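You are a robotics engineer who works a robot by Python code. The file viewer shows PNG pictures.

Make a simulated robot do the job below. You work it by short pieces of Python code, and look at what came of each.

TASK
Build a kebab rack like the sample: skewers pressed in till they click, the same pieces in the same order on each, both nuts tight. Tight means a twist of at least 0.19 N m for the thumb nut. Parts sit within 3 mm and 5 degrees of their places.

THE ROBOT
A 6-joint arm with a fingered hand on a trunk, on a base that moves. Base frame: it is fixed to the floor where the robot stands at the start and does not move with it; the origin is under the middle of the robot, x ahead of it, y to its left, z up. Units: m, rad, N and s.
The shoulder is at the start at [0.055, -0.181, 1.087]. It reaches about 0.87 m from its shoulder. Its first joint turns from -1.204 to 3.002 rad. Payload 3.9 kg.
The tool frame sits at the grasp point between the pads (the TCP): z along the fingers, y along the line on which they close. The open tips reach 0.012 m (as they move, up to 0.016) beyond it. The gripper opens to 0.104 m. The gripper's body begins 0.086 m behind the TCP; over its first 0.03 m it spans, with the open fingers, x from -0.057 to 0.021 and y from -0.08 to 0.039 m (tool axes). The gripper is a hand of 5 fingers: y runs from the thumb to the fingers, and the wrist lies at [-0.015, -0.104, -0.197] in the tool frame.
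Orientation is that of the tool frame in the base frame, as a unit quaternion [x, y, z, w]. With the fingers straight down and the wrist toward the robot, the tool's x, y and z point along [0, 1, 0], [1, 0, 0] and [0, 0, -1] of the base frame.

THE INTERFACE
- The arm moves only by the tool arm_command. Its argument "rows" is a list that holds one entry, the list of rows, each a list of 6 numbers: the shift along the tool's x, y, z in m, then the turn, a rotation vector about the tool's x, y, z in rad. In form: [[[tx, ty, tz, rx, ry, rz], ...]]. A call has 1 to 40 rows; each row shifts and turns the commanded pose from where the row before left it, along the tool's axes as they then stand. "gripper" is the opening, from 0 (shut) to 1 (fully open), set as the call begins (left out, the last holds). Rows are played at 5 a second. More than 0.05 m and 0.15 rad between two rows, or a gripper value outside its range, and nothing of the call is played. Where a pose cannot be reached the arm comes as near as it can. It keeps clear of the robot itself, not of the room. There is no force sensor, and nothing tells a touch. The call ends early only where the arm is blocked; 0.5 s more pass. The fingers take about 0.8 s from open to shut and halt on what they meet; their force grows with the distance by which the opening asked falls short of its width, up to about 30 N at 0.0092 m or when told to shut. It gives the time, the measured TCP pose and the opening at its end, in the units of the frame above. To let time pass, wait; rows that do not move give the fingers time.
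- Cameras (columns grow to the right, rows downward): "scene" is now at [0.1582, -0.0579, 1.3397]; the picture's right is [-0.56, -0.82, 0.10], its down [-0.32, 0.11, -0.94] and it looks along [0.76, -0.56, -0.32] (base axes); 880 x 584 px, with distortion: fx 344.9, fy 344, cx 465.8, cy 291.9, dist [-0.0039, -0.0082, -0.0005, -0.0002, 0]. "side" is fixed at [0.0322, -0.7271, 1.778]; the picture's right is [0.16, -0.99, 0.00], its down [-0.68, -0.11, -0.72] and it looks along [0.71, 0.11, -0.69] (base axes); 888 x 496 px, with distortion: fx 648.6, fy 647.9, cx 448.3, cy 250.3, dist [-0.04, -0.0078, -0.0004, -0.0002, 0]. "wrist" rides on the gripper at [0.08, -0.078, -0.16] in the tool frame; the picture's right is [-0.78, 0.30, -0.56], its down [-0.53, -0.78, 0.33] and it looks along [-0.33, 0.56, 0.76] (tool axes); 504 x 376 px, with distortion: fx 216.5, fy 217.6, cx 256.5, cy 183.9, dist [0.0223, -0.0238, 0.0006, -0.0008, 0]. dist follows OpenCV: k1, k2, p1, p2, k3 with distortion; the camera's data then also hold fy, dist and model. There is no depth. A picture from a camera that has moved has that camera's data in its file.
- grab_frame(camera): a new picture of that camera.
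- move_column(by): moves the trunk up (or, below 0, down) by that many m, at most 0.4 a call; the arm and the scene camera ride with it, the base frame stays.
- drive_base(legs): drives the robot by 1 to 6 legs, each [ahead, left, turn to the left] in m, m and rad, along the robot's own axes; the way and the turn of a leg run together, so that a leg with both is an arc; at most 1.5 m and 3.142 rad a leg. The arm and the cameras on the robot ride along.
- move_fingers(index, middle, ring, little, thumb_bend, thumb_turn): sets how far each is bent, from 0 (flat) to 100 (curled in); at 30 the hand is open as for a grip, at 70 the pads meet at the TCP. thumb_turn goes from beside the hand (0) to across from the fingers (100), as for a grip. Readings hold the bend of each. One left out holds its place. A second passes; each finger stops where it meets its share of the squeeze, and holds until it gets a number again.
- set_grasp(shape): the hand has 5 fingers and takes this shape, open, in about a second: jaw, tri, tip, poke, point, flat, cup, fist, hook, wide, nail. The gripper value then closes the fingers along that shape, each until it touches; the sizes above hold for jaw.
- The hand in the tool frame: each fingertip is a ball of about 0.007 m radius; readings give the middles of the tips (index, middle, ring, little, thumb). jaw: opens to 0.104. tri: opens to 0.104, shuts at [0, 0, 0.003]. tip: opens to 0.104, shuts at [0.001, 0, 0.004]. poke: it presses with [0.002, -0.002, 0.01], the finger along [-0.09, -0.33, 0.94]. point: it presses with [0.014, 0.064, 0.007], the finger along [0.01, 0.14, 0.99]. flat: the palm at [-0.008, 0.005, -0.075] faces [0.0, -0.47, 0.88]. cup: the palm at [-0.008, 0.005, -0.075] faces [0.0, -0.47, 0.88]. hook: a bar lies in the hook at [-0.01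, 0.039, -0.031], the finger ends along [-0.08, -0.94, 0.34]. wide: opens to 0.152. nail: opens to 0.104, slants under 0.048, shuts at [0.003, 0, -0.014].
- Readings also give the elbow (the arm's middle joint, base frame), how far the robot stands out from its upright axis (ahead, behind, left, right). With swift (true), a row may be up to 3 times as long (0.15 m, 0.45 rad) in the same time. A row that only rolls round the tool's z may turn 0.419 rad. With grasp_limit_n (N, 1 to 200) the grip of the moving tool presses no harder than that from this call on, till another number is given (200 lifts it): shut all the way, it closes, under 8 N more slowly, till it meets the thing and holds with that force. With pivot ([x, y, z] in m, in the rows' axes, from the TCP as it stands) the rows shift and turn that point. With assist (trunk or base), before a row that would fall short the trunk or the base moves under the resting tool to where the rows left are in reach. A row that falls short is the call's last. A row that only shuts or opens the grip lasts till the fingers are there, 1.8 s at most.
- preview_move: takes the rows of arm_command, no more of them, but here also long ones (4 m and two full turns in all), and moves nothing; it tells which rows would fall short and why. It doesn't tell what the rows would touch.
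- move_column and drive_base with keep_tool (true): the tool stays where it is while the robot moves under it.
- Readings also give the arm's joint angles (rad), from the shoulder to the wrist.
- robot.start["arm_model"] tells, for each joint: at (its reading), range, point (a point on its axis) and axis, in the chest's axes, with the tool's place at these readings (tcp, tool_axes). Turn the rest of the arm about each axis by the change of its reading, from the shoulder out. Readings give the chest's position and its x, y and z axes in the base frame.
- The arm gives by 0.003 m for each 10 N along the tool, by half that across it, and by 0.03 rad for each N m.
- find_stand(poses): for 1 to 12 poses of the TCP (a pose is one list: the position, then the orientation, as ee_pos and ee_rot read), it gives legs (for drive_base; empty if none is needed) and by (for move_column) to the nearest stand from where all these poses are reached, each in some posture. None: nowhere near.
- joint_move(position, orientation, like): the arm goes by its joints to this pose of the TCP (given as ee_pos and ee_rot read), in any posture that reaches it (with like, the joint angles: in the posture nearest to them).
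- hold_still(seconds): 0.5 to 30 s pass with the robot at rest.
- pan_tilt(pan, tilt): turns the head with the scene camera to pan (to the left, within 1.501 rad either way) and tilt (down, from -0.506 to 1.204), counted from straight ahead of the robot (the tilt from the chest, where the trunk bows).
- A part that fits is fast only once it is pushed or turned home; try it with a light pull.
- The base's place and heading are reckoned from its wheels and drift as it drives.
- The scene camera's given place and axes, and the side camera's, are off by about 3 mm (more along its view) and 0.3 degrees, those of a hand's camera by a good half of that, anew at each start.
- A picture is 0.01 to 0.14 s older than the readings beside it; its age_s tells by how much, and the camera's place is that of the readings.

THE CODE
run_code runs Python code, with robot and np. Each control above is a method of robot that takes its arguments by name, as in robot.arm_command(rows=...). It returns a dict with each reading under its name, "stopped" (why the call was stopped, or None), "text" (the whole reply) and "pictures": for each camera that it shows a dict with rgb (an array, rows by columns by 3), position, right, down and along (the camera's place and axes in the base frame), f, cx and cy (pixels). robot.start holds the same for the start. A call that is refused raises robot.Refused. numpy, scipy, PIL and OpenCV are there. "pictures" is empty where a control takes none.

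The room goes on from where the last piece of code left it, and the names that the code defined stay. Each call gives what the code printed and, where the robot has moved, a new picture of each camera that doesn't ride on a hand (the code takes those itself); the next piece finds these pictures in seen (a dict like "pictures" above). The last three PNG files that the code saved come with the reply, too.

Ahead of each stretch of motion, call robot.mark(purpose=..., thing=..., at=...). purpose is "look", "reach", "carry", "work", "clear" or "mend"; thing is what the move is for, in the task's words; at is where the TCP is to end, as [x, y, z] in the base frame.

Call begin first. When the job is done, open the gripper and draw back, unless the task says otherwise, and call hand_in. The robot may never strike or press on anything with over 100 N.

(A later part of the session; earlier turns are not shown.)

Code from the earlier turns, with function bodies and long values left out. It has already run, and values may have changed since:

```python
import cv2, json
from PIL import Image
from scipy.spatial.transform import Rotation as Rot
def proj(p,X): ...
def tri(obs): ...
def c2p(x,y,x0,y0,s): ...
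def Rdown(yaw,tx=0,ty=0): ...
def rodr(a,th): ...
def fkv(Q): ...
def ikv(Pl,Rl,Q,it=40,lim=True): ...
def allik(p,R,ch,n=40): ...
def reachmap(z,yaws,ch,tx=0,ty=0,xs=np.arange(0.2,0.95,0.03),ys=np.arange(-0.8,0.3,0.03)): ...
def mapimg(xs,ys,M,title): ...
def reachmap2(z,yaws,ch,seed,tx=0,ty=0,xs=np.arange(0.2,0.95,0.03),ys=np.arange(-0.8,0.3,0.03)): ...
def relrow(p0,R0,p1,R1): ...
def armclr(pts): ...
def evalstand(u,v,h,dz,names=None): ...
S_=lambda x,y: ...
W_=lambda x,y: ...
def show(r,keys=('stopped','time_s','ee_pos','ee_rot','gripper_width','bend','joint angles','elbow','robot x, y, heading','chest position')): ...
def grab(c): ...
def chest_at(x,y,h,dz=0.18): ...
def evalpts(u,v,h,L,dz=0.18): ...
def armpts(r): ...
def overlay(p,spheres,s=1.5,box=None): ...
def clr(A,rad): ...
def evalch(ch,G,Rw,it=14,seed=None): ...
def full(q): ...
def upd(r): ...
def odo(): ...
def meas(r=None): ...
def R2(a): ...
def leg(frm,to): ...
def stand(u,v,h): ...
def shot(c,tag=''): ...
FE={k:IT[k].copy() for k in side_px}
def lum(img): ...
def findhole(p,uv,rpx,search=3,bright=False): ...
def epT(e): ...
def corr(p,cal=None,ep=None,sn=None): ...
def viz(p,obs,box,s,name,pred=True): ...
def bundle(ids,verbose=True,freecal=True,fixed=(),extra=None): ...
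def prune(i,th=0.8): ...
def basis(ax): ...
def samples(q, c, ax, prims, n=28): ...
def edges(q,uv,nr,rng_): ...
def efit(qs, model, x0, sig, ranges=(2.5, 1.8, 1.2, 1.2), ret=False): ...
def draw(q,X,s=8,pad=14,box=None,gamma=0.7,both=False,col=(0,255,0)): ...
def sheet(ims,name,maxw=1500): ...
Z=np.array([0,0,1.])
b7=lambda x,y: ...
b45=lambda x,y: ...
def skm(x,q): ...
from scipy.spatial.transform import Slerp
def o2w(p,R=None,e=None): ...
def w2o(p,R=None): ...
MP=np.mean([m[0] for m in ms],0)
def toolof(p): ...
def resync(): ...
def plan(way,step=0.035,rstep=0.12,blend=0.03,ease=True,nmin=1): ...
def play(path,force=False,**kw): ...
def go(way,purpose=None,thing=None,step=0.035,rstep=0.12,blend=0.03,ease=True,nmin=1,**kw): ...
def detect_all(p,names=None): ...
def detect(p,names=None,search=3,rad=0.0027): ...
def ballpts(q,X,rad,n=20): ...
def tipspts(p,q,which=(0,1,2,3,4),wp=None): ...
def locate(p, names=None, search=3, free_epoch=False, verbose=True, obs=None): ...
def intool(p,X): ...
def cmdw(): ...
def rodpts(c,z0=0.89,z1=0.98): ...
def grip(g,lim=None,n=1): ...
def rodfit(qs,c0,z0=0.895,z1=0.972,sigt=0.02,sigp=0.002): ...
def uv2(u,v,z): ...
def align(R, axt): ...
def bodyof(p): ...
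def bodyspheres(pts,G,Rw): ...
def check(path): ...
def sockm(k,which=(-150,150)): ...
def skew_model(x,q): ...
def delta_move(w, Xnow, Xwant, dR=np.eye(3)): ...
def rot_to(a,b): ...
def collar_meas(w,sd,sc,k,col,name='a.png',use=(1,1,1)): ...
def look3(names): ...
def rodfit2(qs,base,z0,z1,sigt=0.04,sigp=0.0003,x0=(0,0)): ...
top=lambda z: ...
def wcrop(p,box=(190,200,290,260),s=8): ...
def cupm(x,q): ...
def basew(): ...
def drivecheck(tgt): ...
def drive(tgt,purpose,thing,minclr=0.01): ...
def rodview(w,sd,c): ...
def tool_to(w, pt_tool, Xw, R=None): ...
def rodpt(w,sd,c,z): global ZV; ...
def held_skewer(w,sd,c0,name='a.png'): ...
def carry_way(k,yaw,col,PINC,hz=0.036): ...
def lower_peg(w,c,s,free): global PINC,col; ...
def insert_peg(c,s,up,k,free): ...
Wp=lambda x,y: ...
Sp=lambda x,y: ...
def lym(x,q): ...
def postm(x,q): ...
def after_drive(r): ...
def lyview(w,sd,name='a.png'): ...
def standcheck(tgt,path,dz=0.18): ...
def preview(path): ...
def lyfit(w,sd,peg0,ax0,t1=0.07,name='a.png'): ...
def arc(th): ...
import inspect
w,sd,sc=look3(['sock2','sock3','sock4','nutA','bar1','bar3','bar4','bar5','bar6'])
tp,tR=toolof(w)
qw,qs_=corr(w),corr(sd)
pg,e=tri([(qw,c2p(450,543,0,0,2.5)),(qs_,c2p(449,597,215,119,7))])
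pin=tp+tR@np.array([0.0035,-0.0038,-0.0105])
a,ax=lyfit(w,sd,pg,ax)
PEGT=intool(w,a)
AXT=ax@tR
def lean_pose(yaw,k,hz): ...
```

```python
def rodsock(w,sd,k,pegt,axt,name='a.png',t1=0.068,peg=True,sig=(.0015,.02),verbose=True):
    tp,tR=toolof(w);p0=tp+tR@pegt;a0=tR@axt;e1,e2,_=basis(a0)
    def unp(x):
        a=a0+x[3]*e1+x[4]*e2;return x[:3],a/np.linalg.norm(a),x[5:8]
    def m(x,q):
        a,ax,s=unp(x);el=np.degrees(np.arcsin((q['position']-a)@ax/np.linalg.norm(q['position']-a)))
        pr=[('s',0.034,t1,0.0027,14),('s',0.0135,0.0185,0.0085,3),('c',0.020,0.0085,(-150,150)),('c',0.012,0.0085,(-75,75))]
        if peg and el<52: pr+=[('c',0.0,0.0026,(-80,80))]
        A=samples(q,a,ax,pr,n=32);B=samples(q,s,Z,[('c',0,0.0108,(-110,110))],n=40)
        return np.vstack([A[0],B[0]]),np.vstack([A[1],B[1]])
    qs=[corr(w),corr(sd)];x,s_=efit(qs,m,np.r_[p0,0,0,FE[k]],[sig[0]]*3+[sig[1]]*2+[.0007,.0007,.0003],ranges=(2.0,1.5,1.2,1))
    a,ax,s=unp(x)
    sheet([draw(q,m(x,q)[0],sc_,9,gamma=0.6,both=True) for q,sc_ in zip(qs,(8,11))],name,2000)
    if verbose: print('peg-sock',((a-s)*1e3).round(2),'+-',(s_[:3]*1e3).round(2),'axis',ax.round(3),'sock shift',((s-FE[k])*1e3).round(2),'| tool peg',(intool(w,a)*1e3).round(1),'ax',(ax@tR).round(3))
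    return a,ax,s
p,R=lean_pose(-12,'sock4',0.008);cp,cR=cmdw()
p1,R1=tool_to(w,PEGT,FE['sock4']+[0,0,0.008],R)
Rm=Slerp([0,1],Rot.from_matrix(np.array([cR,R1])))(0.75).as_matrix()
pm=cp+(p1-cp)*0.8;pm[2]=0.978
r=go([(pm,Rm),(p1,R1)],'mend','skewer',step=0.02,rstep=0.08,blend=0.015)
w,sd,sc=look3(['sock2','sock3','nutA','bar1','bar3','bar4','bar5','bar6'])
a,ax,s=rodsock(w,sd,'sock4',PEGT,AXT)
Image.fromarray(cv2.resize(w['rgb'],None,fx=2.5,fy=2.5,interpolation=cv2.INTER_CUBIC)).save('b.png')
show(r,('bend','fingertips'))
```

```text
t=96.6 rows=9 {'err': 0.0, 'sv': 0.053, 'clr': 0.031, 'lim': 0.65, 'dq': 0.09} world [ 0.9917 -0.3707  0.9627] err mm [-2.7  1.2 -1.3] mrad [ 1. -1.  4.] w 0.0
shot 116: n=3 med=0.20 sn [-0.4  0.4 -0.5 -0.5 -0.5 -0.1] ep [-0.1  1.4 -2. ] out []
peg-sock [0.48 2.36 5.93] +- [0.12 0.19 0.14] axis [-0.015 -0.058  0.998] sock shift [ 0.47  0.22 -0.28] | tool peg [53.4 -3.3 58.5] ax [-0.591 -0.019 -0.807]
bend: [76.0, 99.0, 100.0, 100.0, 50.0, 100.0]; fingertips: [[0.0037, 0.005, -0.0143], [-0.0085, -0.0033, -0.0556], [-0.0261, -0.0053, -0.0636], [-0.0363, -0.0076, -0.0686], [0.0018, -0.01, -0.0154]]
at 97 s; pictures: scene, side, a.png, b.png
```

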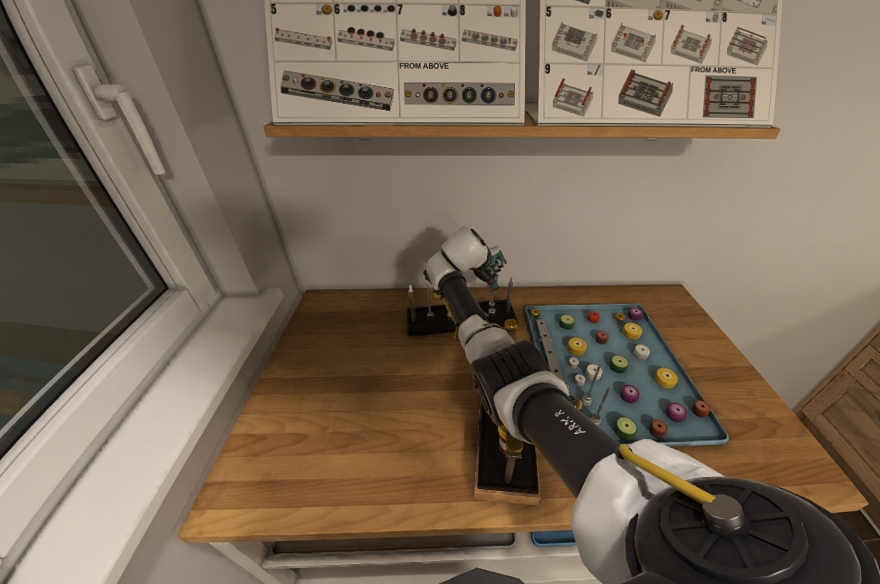

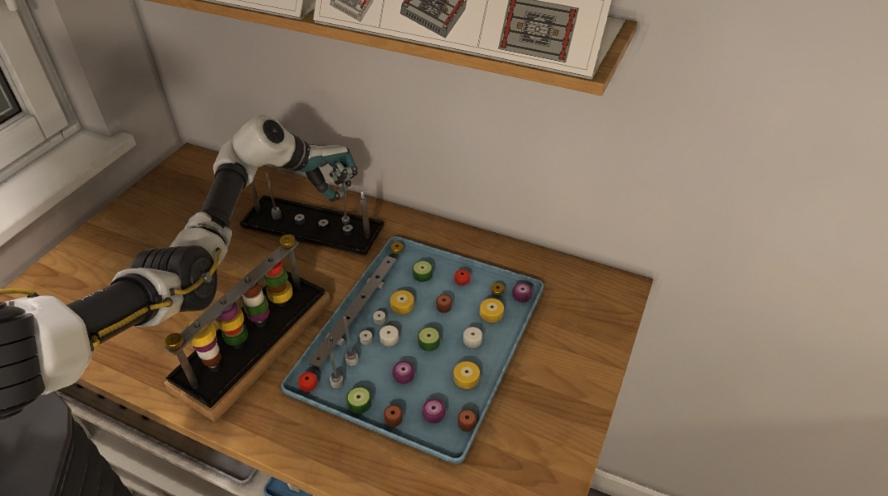

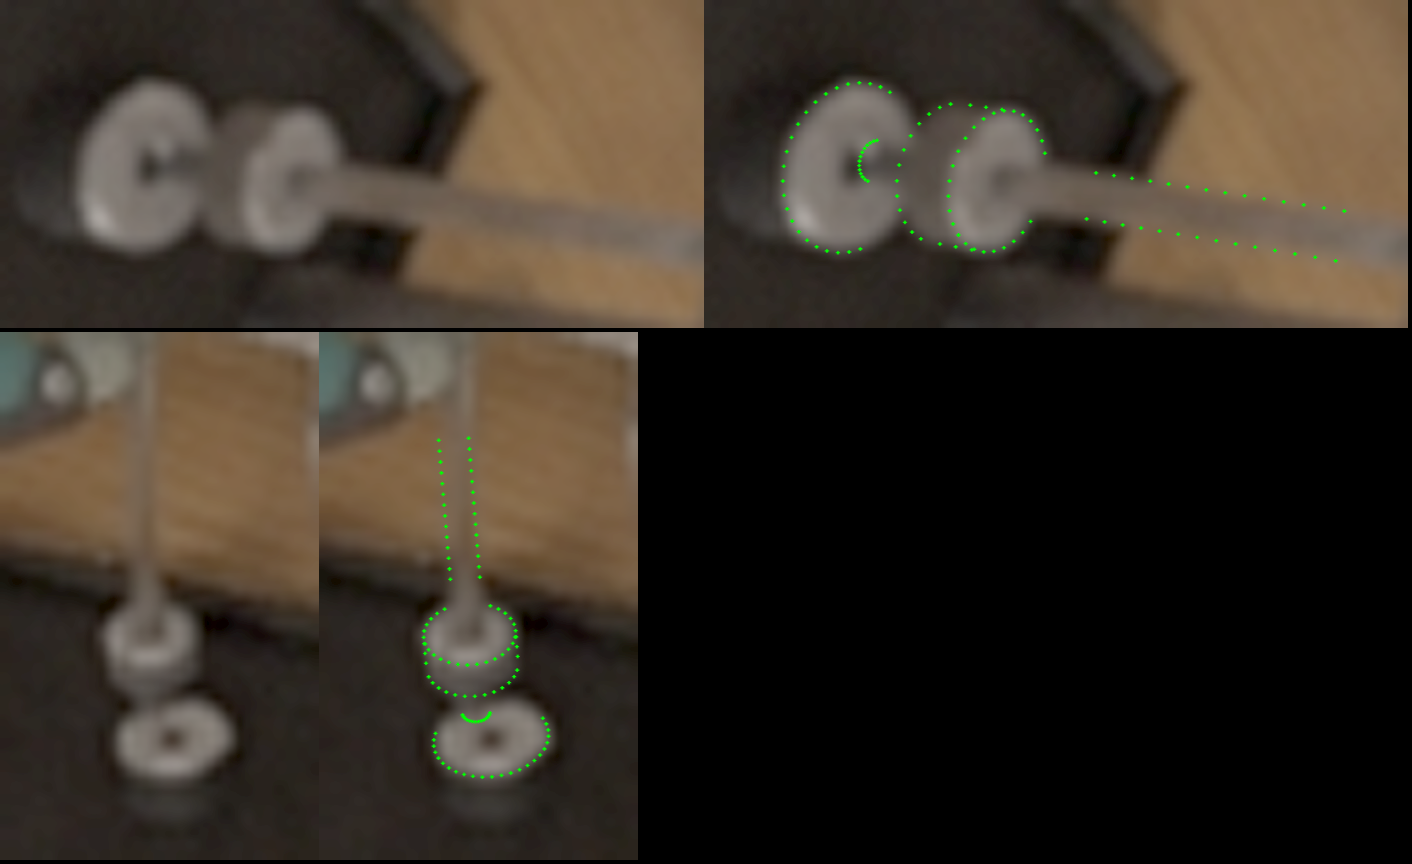

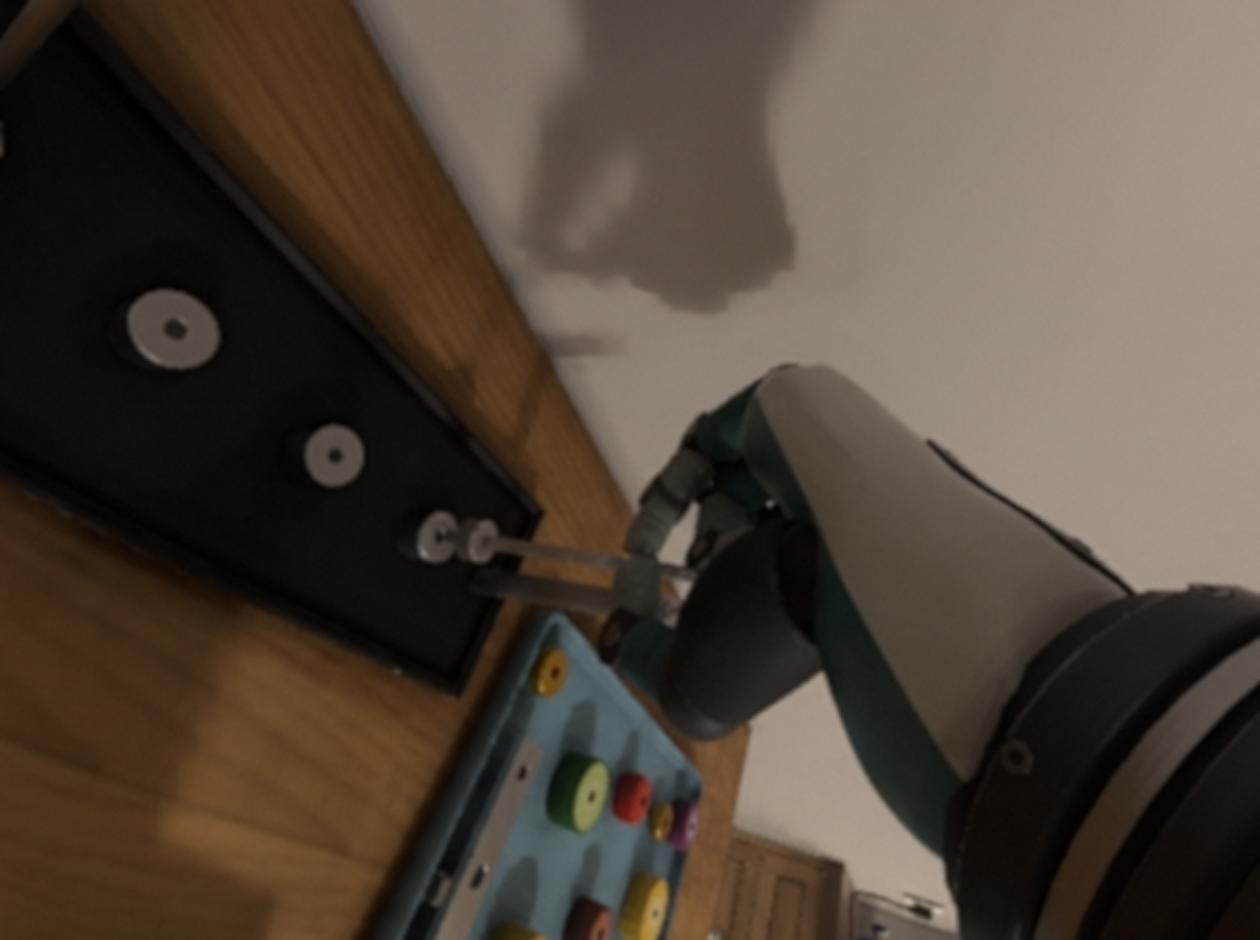

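```python
tp,tR=toolof(w)
for ax0 in ([0,0,1.],[0,-0.03,1.],[0.01,0.01,1]):
    ax0=np.array(ax0)/np.linalg.norm(ax0)
    a,ax,s=rodsock(w,sd,'sock4',intool(w,FE['sock4']+[0.001,0.002,0.006]),ax0@tR,t1=0.07)
    print('rod at pinch (tool)',(intool(w,a+ax*0.084)*1e3).round(1))
q=corr(sc);uv=proj(q,[s])[0];print(uv)
Image.fromarray(draw(q,np.array([s,a,a+ax*0.02,a+ax*0.05,a+ax*0.07]),16,14,both=True,gamma=0.6)).save('b.png')
```

```text
peg-sock [0.47 2.47 5.97] +- [0.11 0.19 0.14] axis [-0.014 -0.062  0.998] sock shift [ 0.47  0.22 -0.28] | tool peg [53.5 -3.3 58.4] ax [-0.593 -0.018 -0.805]
rod at pinch (tool) [ 3.7 -4.8 -9.2]
peg-sock [0.41 2.64 6.03] +- [0.11 0.19 0.14] axis [-0.013 -0.067  0.998] sock shift [ 0.47  0.22 -0.28] | tool peg [53.6 -3.4 58.3] ax [-0.597 -0.015 -0.802]
rod at pinch (tool) [ 3.4 -4.7 -9.1]
peg-sock [0.47 2.42 5.95] +- [0.11 0.19 0.14] axis [-0.014 -0.06   0.998] sock shift [ 0.47  0.22 -0.28] | tool peg [53.5 -3.3 58.5] ax [-0.592 -0.018 -0.806]
rod at pinch (tool) [ 3.7 -4.8 -9.2]
[491.5436 310.1903]
at 97 s; pictures: a.png, b.png
```

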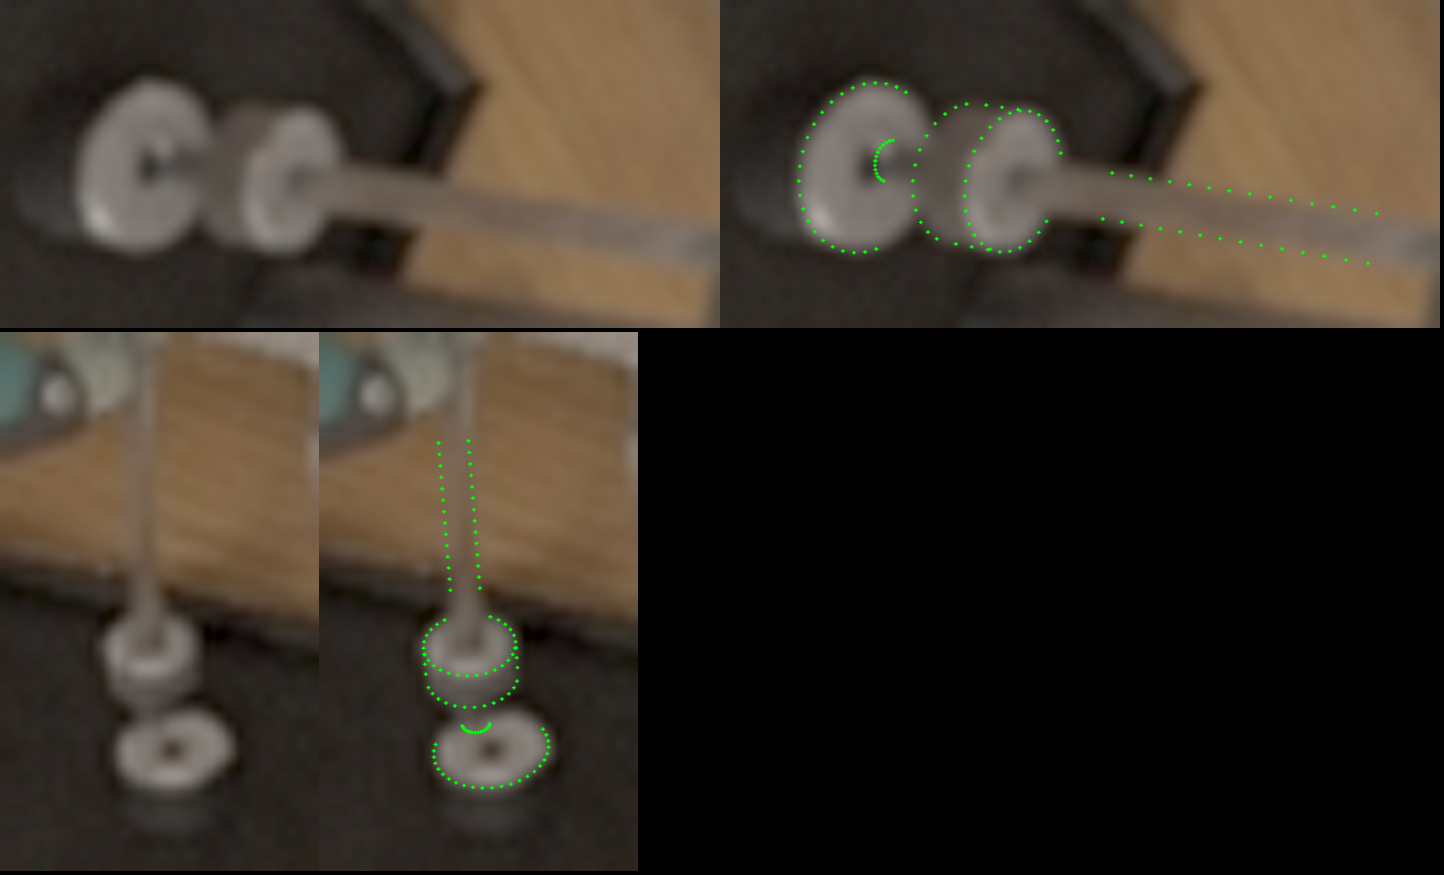

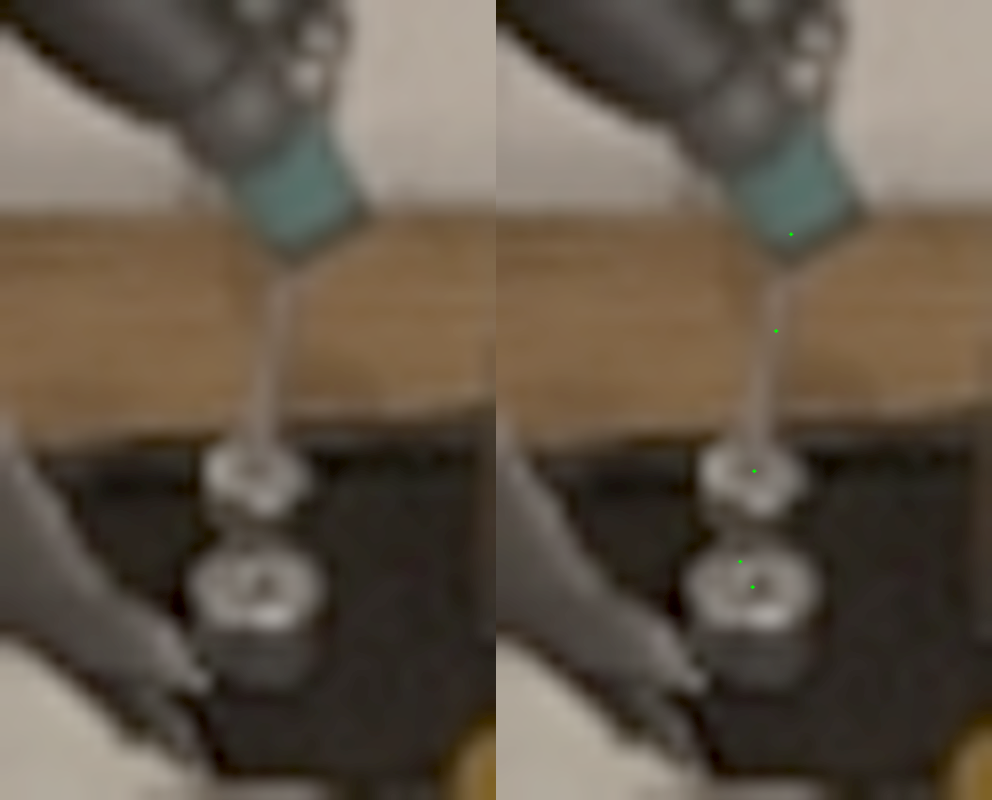

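```python
ax=np.array([-0.012,-0.07,1]);ax/=np.linalg.norm(ax);a=s+np.array([0.00045,0.0026,0.006])
PEGT=intool(w,a);AXT=ax@tR
p1,R1=delta_move(w,a,s+[0,0,0.003],rot_to(ax,Z))
r=go([(p1,R1)],'mend','skewer',step=0.004,rstep=0.03)
w,sd,sc=look3(['sock2','sock3','nutA','bar1','bar3','bar4','bar5','bar6','greenF','redF','yellowL'])
a,ax,s=rodsock(w,sd,'sock4',PEGT,AXT,t1=0.07)
q=corr(sc);Image.fromarray(draw(q,np.array([s,a,a+ax*0.02,a+ax*0.05,a+ax*0.07]),16,14,both=True,gamma=0.6)).save('b.png')
```

```text
t=97.6 rows=4 {'err': 0.0, 'sv': 0.048, 'clr': 0.034, 'lim': 0.59, 'dq': 0.07} world [ 0.9939 -0.3665  0.9627] err mm [-1.   2.5  0.9] mrad [ 0. -3. -5.] w 0.0
shot 119: n=4 med=0.33 sn [-2.9  1.7 -1.5 -1.2 -0.7  0.7] ep [-0.1  1.4 -2. ] out ['bar5']
peg-sock [0.37 1.34 3.94] +- [0.12 0.19 0.13] axis [-0.001 -0.019  1.   ] sock shift [ 0.53  0.13 -0.26] | tool peg [54.5 -4.3 57.2] ax [-0.616 -0.008 -0.788]
at 98 s; pictures: scene, side, a.png, b.png
```

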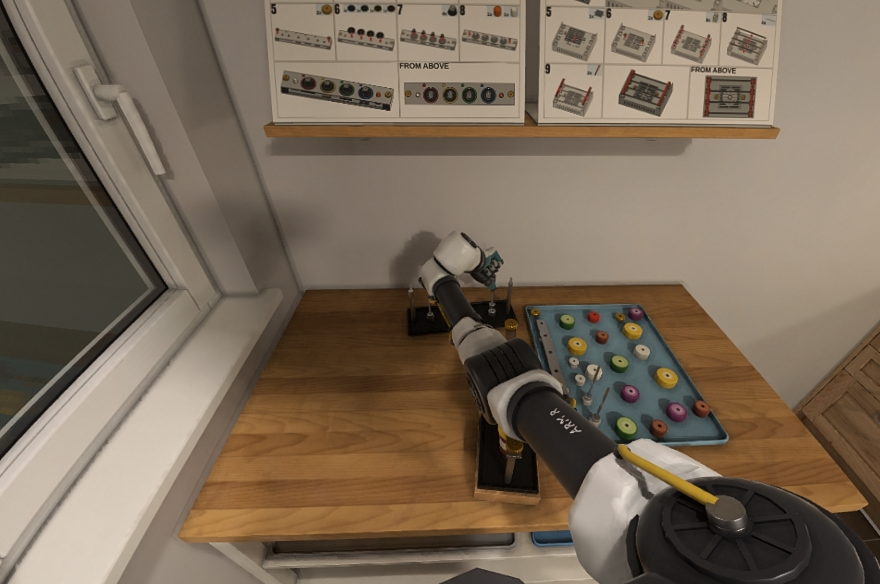

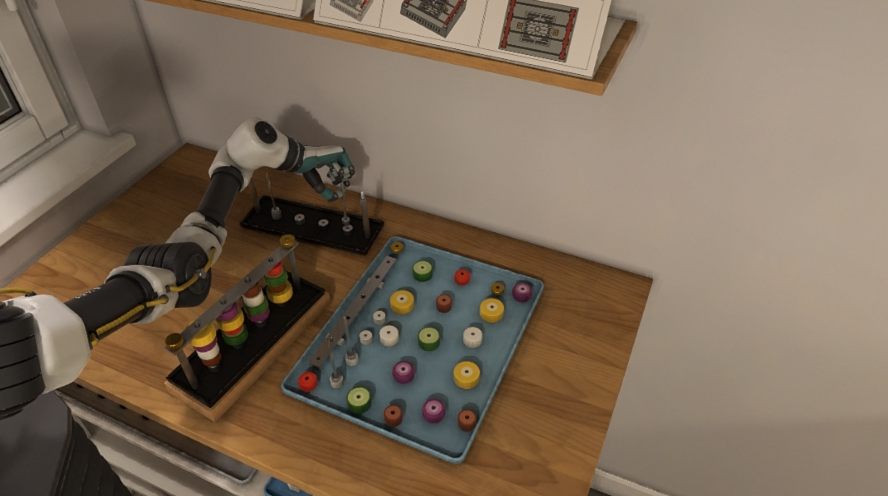

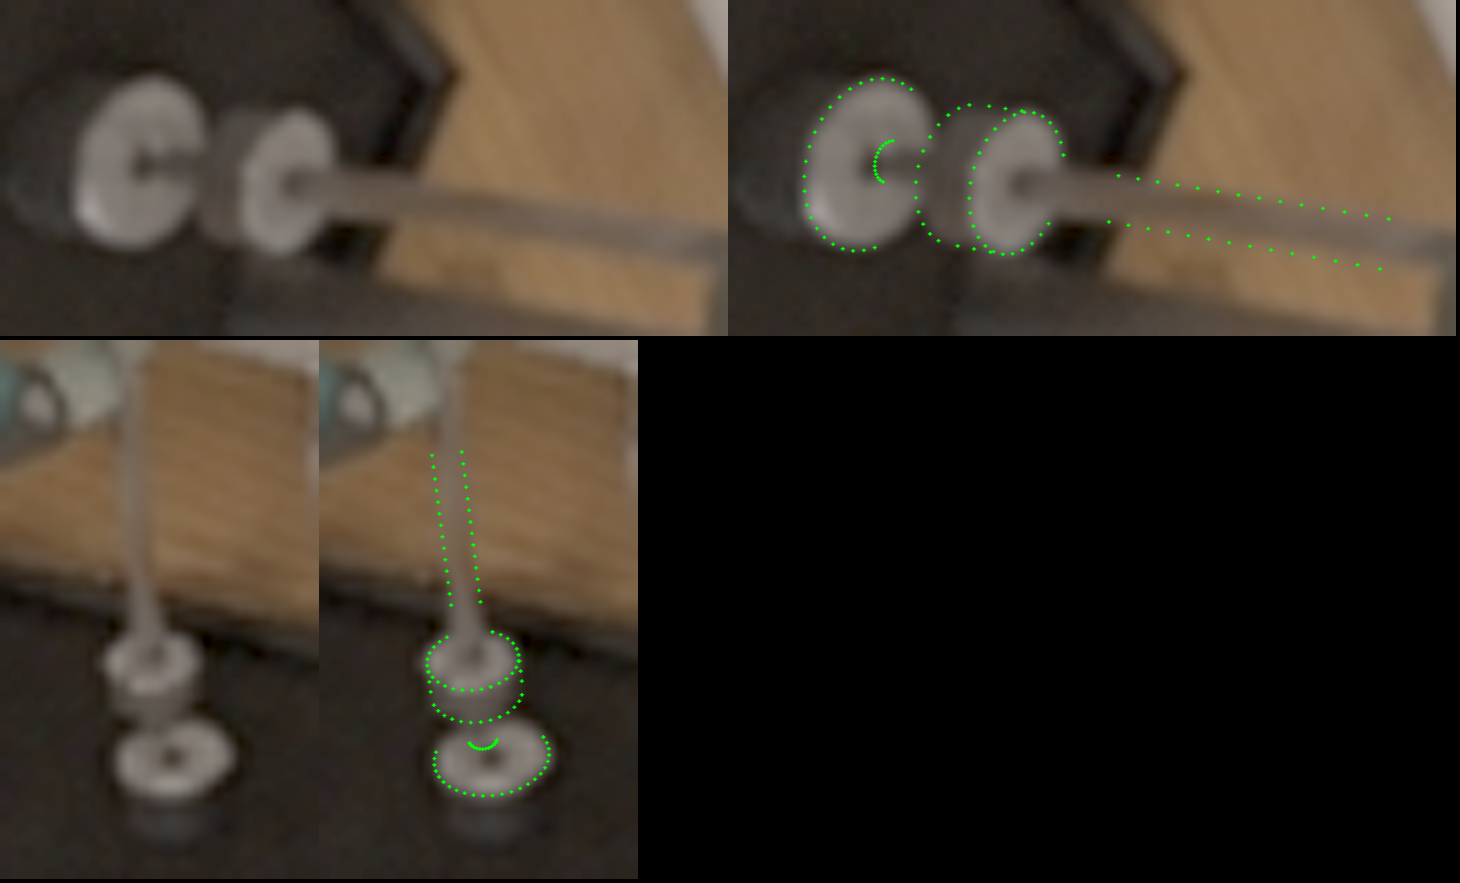

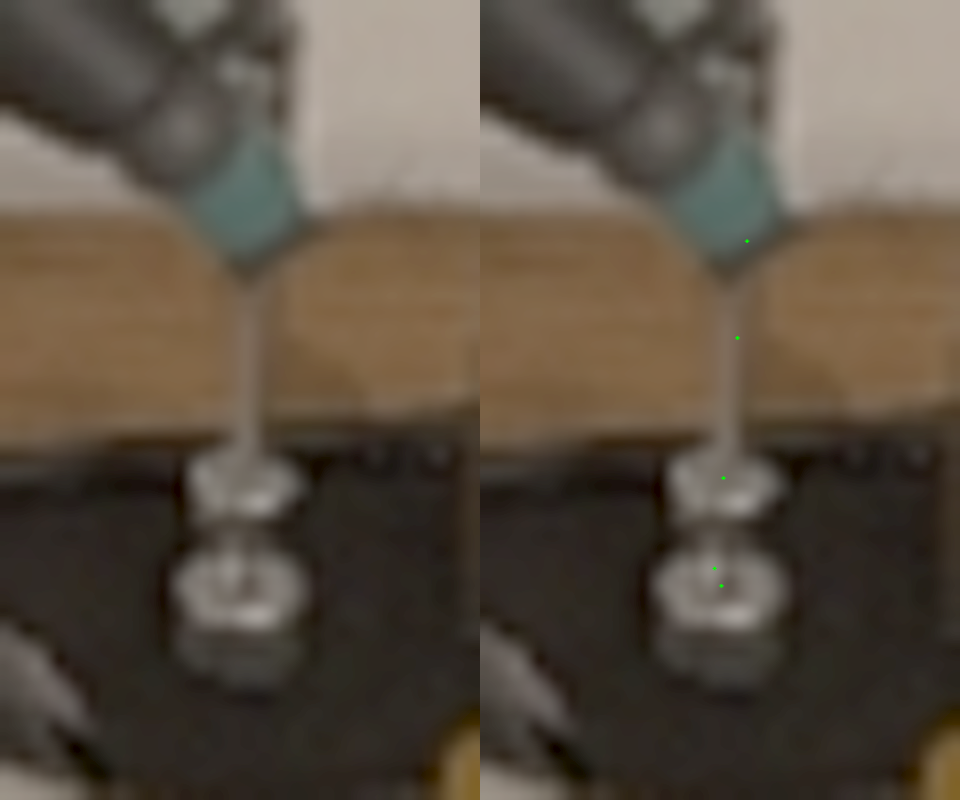

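```python
tp,tR=toolof(w);PEGT=intool(w,a);AXT=ax@tR
FR=['sock2','sock3','nutA','bar1','bar3','bar4','bar6','greenF','redF','yellowL']
p1,R1=delta_move(w,a,s+[0,0,0.0016])
r=go([(p1,R1)],'mend','skewer',step=0.004,rstep=0.03,nmin=2)
w,sd,sc=look3(FR)
a,ax,s=rodsock(w,sd,'sock4',PEGT,AXT,t1=0.07)
q=corr(sc);Image.fromarray(draw(q,np.array([s,a,a+ax*0.02,a+ax*0.05,a+ax*0.07]),16,14,both=True,gamma=0.6)).save('b.png')
```

```text
t=98.4 rows=2 {'err': 0.0, 'sv': 0.048, 'clr': 0.036, 'lim': 0.59, 'dq': 0.05} world [ 0.9931 -0.3691  0.9596] err mm [-1.5  1.2  0.2] mrad [ 0. -3. -5.] w 0.0
shot 122: n=4 med=0.21 sn [-1.5 -0.3  1.3  0.  -0.8  0.3] ep [-0.1  1.4 -2. ] out ['sock3']
peg-sock [ 0.4  -0.45  2.14] +- [0.13 0.18 0.12] axis [ 0.004 -0.019  1.   ] sock shift [ 1.01  0.3  -0.5 ] | tool peg [54.5 -4.2 58.3] ax [-0.615 -0.001 -0.788]
at 98 s; pictures: scene, side, a.png, b.png
```

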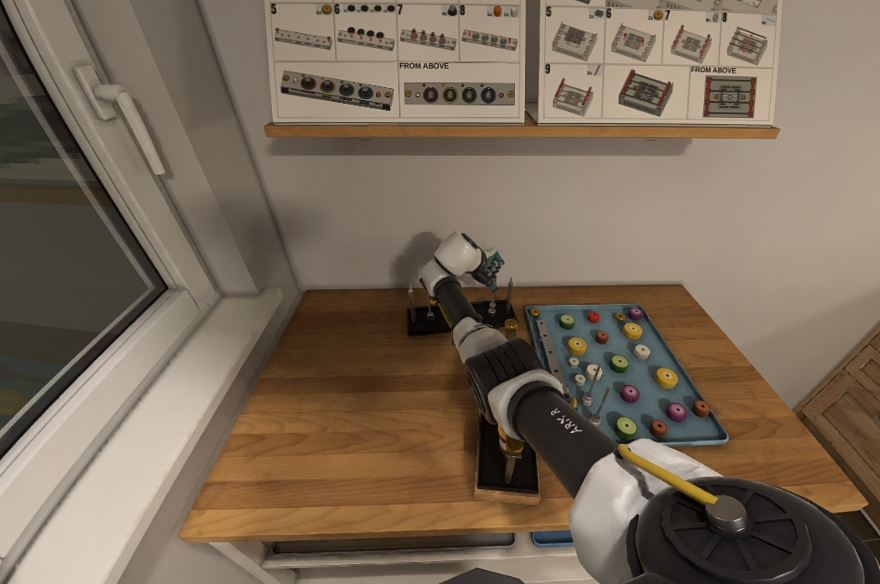

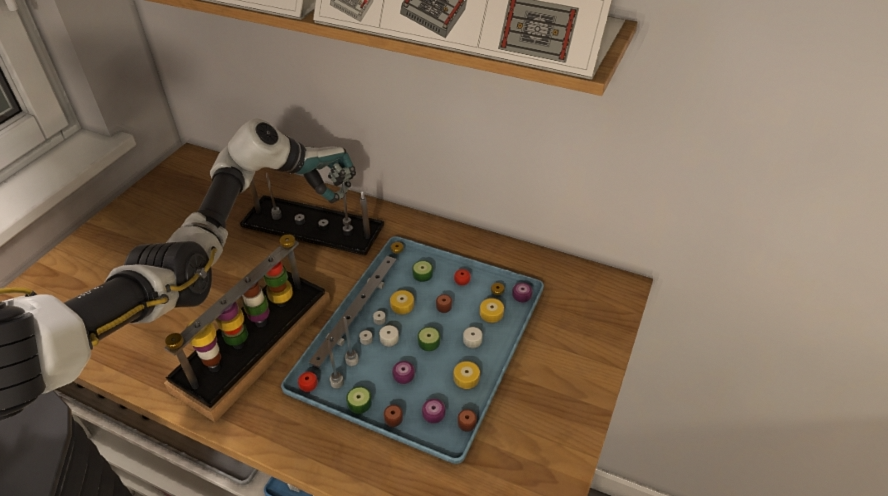

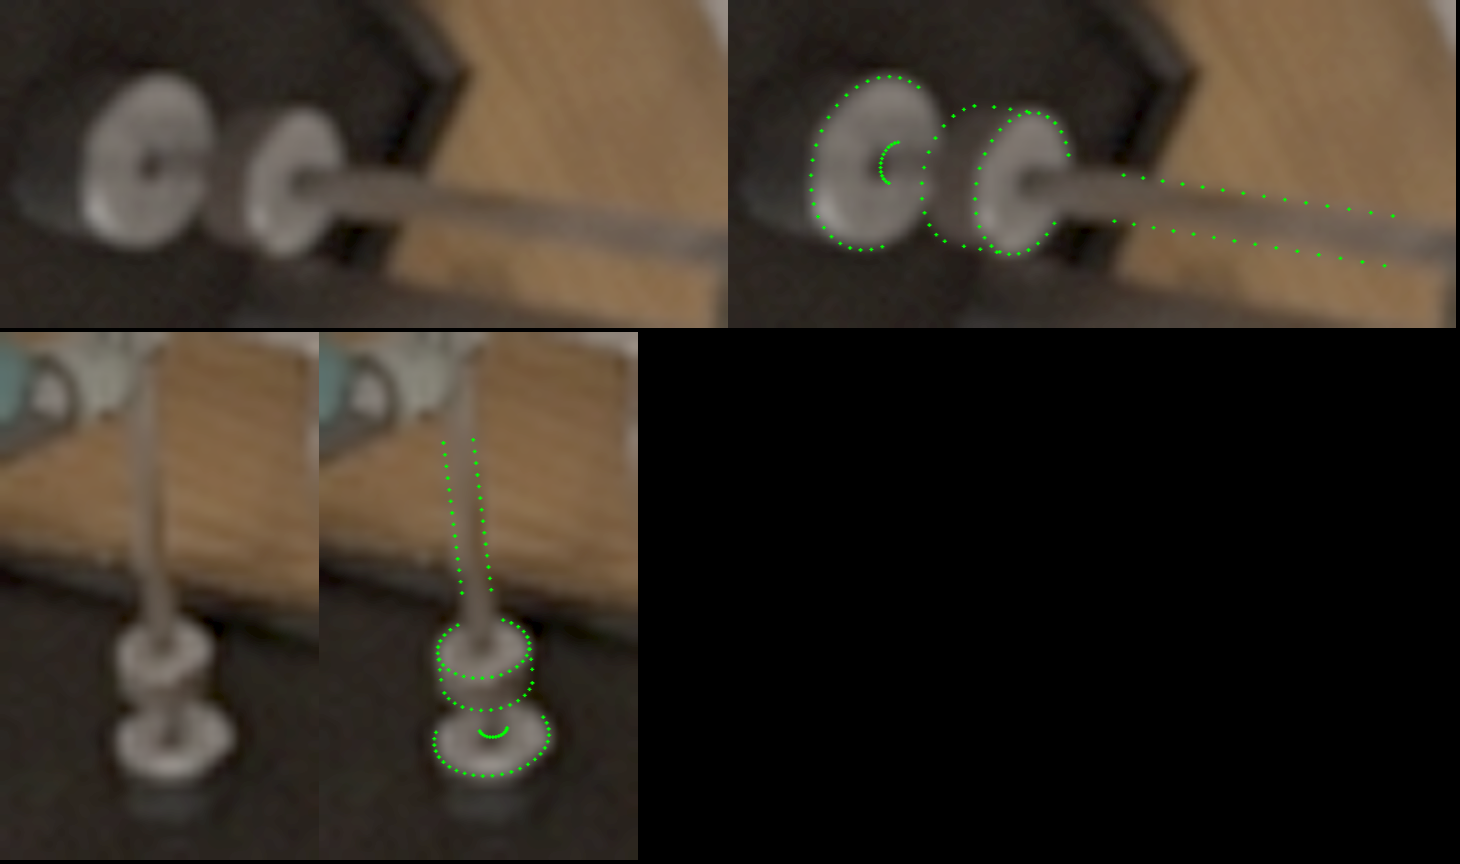

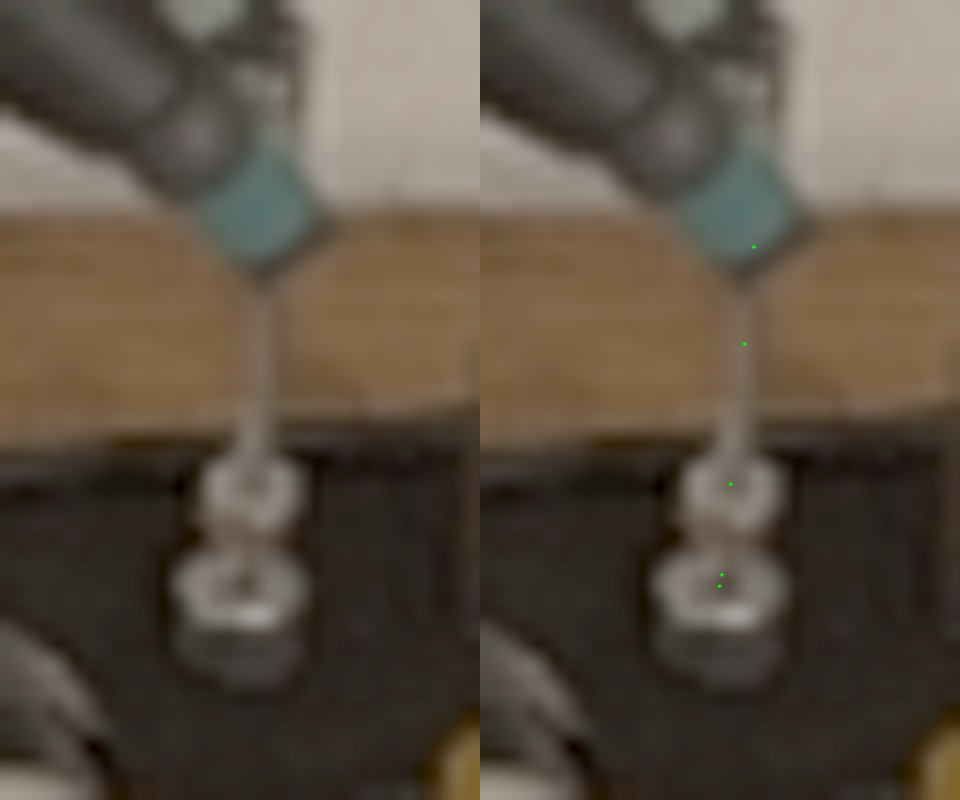

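```python
tp,tR=toolof(w);PEGT=intool(w,a);AXT=ax@tR
cp,cR=cmdw();d=np.array([-0.0004,0.0004,0])
robot.mark(purpose='work',thing='skewer',at=[float(v) for v in w2o(cp+d-[0,0,0.005])])
r=play([w2o(cp+d-[0,0,z],cR) for z in (0.0008,0.0028,0.005)])
w,sd,sc=look3(FR)
a,ax,s=rodsock(w,sd,'sock4',PEGT,AXT,t1=0.07,peg=False)
show(r,('bend','fingertips'))
```

```text
t=99.2 rows=3 {'err': 0.0, 'sv': 0.047, 'clr': 0.034, 'lim': 0.58, 'dq': 0.04} world [ 0.9915 -0.3697  0.9551] err mm [-2.7  0.2  0.7] mrad [ 0. -3. -5.] w 0.0
shot 125: n=3 med=0.06 sn [-2.6  0.7 -1.2 -0.4 -0.4  0.7] ep [-0.1  1.4 -2. ] out []
peg-sock [-0.05 -0.26 -1.69] +- [0.12 0.21 0.13] axis [-0.003 -0.026  1.   ] sock shift [ 1.31  0.77 -0.91] | tool peg [54.8 -2.7 58.8] ax [-0.622 -0.009 -0.783]
bend: [76.0, 99.0, 100.0, 100.0, 50.0, 100.0]; fingertips: [[0.0037, 0.005, -0.0143], [-0.0085, -0.0033, -0.0556], [-0.0261, -0.0053, -0.0636], [-0.0363, -0.0076, -0.0686], [0.0018, -0.01, -0.0154]]
at 99 s; pictures: scene, side, a.png
```

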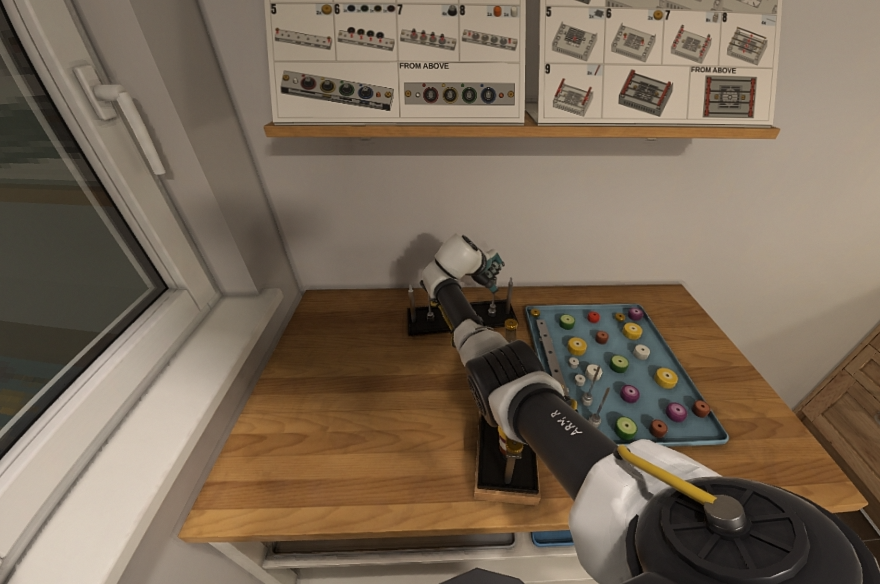

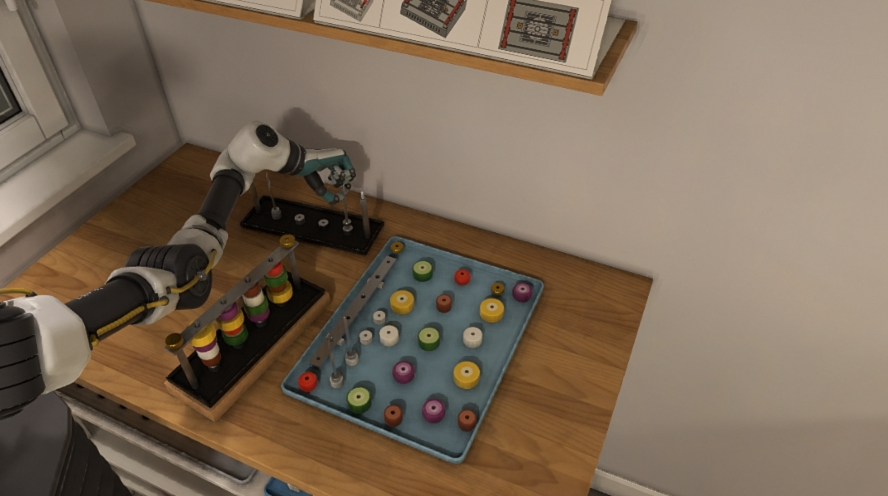

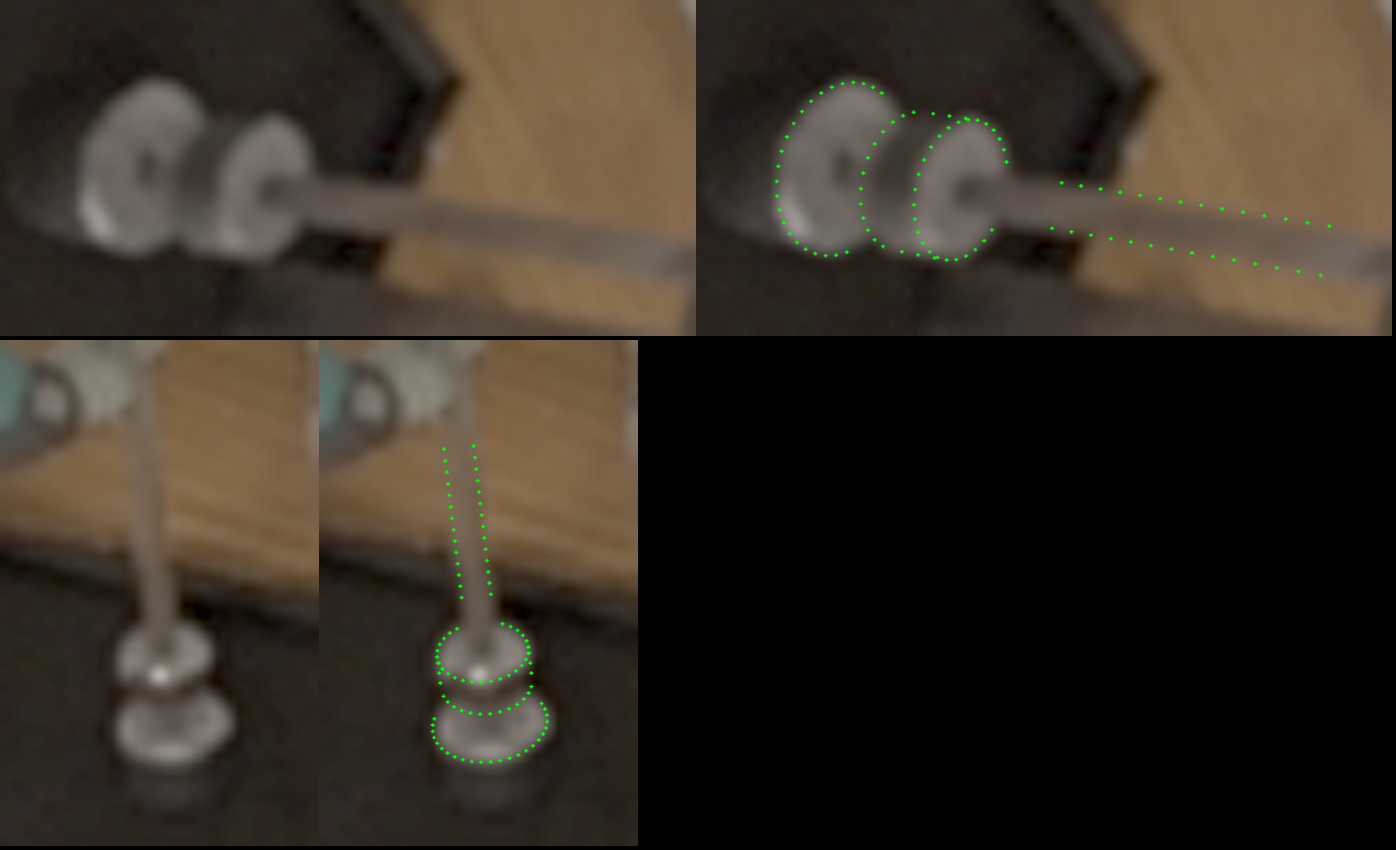

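```python
tp,tR=toolof(w);PEGT=intool(w,a);AXT=ax@tR
cp,cR=cmdw();d=np.array([0.0004,0.0012,0])
robot.mark(purpose='work',thing='skewer',at=[float(v) for v in w2o(cp+d-[0,0,0.0095])])
r=play([w2o(cp+d*f-[0,0,0.0095*f],cR) for f in (0.2,0.45,0.72,1)])
w,sd,sc=look3(FR)
a,ax,s=rodsock(w,sd,'sock4',PEGT,AXT,t1=0.07,peg=False)
show(r,('bend','fingertips'))
```

```text
t=100.3 rows=4 {'err': 0.0, 'sv': 0.044, 'clr': 0.035, 'lim': 0.54, 'dq': 0.07} world [ 0.9927 -0.3665  0.9462] err mm [-1.9  2.2  1.3] mrad [-1. -4. -4.] w 0.0
shot 128: n=4 med=0.25 sn [-1.3  1.8 -1.1 -1.3 -0.5  0.1] ep [-0.1  1.4 -2. ] out []
peg-sock [  0.33   0.42 -10.82] +- [0.13 0.23 0.14] axis [-0.005 -0.018  1.   ] sock shift [ 0.49  0.15 -0.42] | tool peg [54.4 -4.  57.1] ax [-0.616 -0.012 -0.787]
bend: [76.0, 99.0, 100.0, 100.0, 50.0, 100.0]; fingertips: [[0.0037, 0.005, -0.0143], [-0.0085, -0.0033, -0.0556], [-0.0261, -0.0053, -0.0636], [-0.0363, -0.0076, -0.0686], [0.0018, -0.01, -0.0154]]
at 100 s; pictures: scene, side, a.png
```

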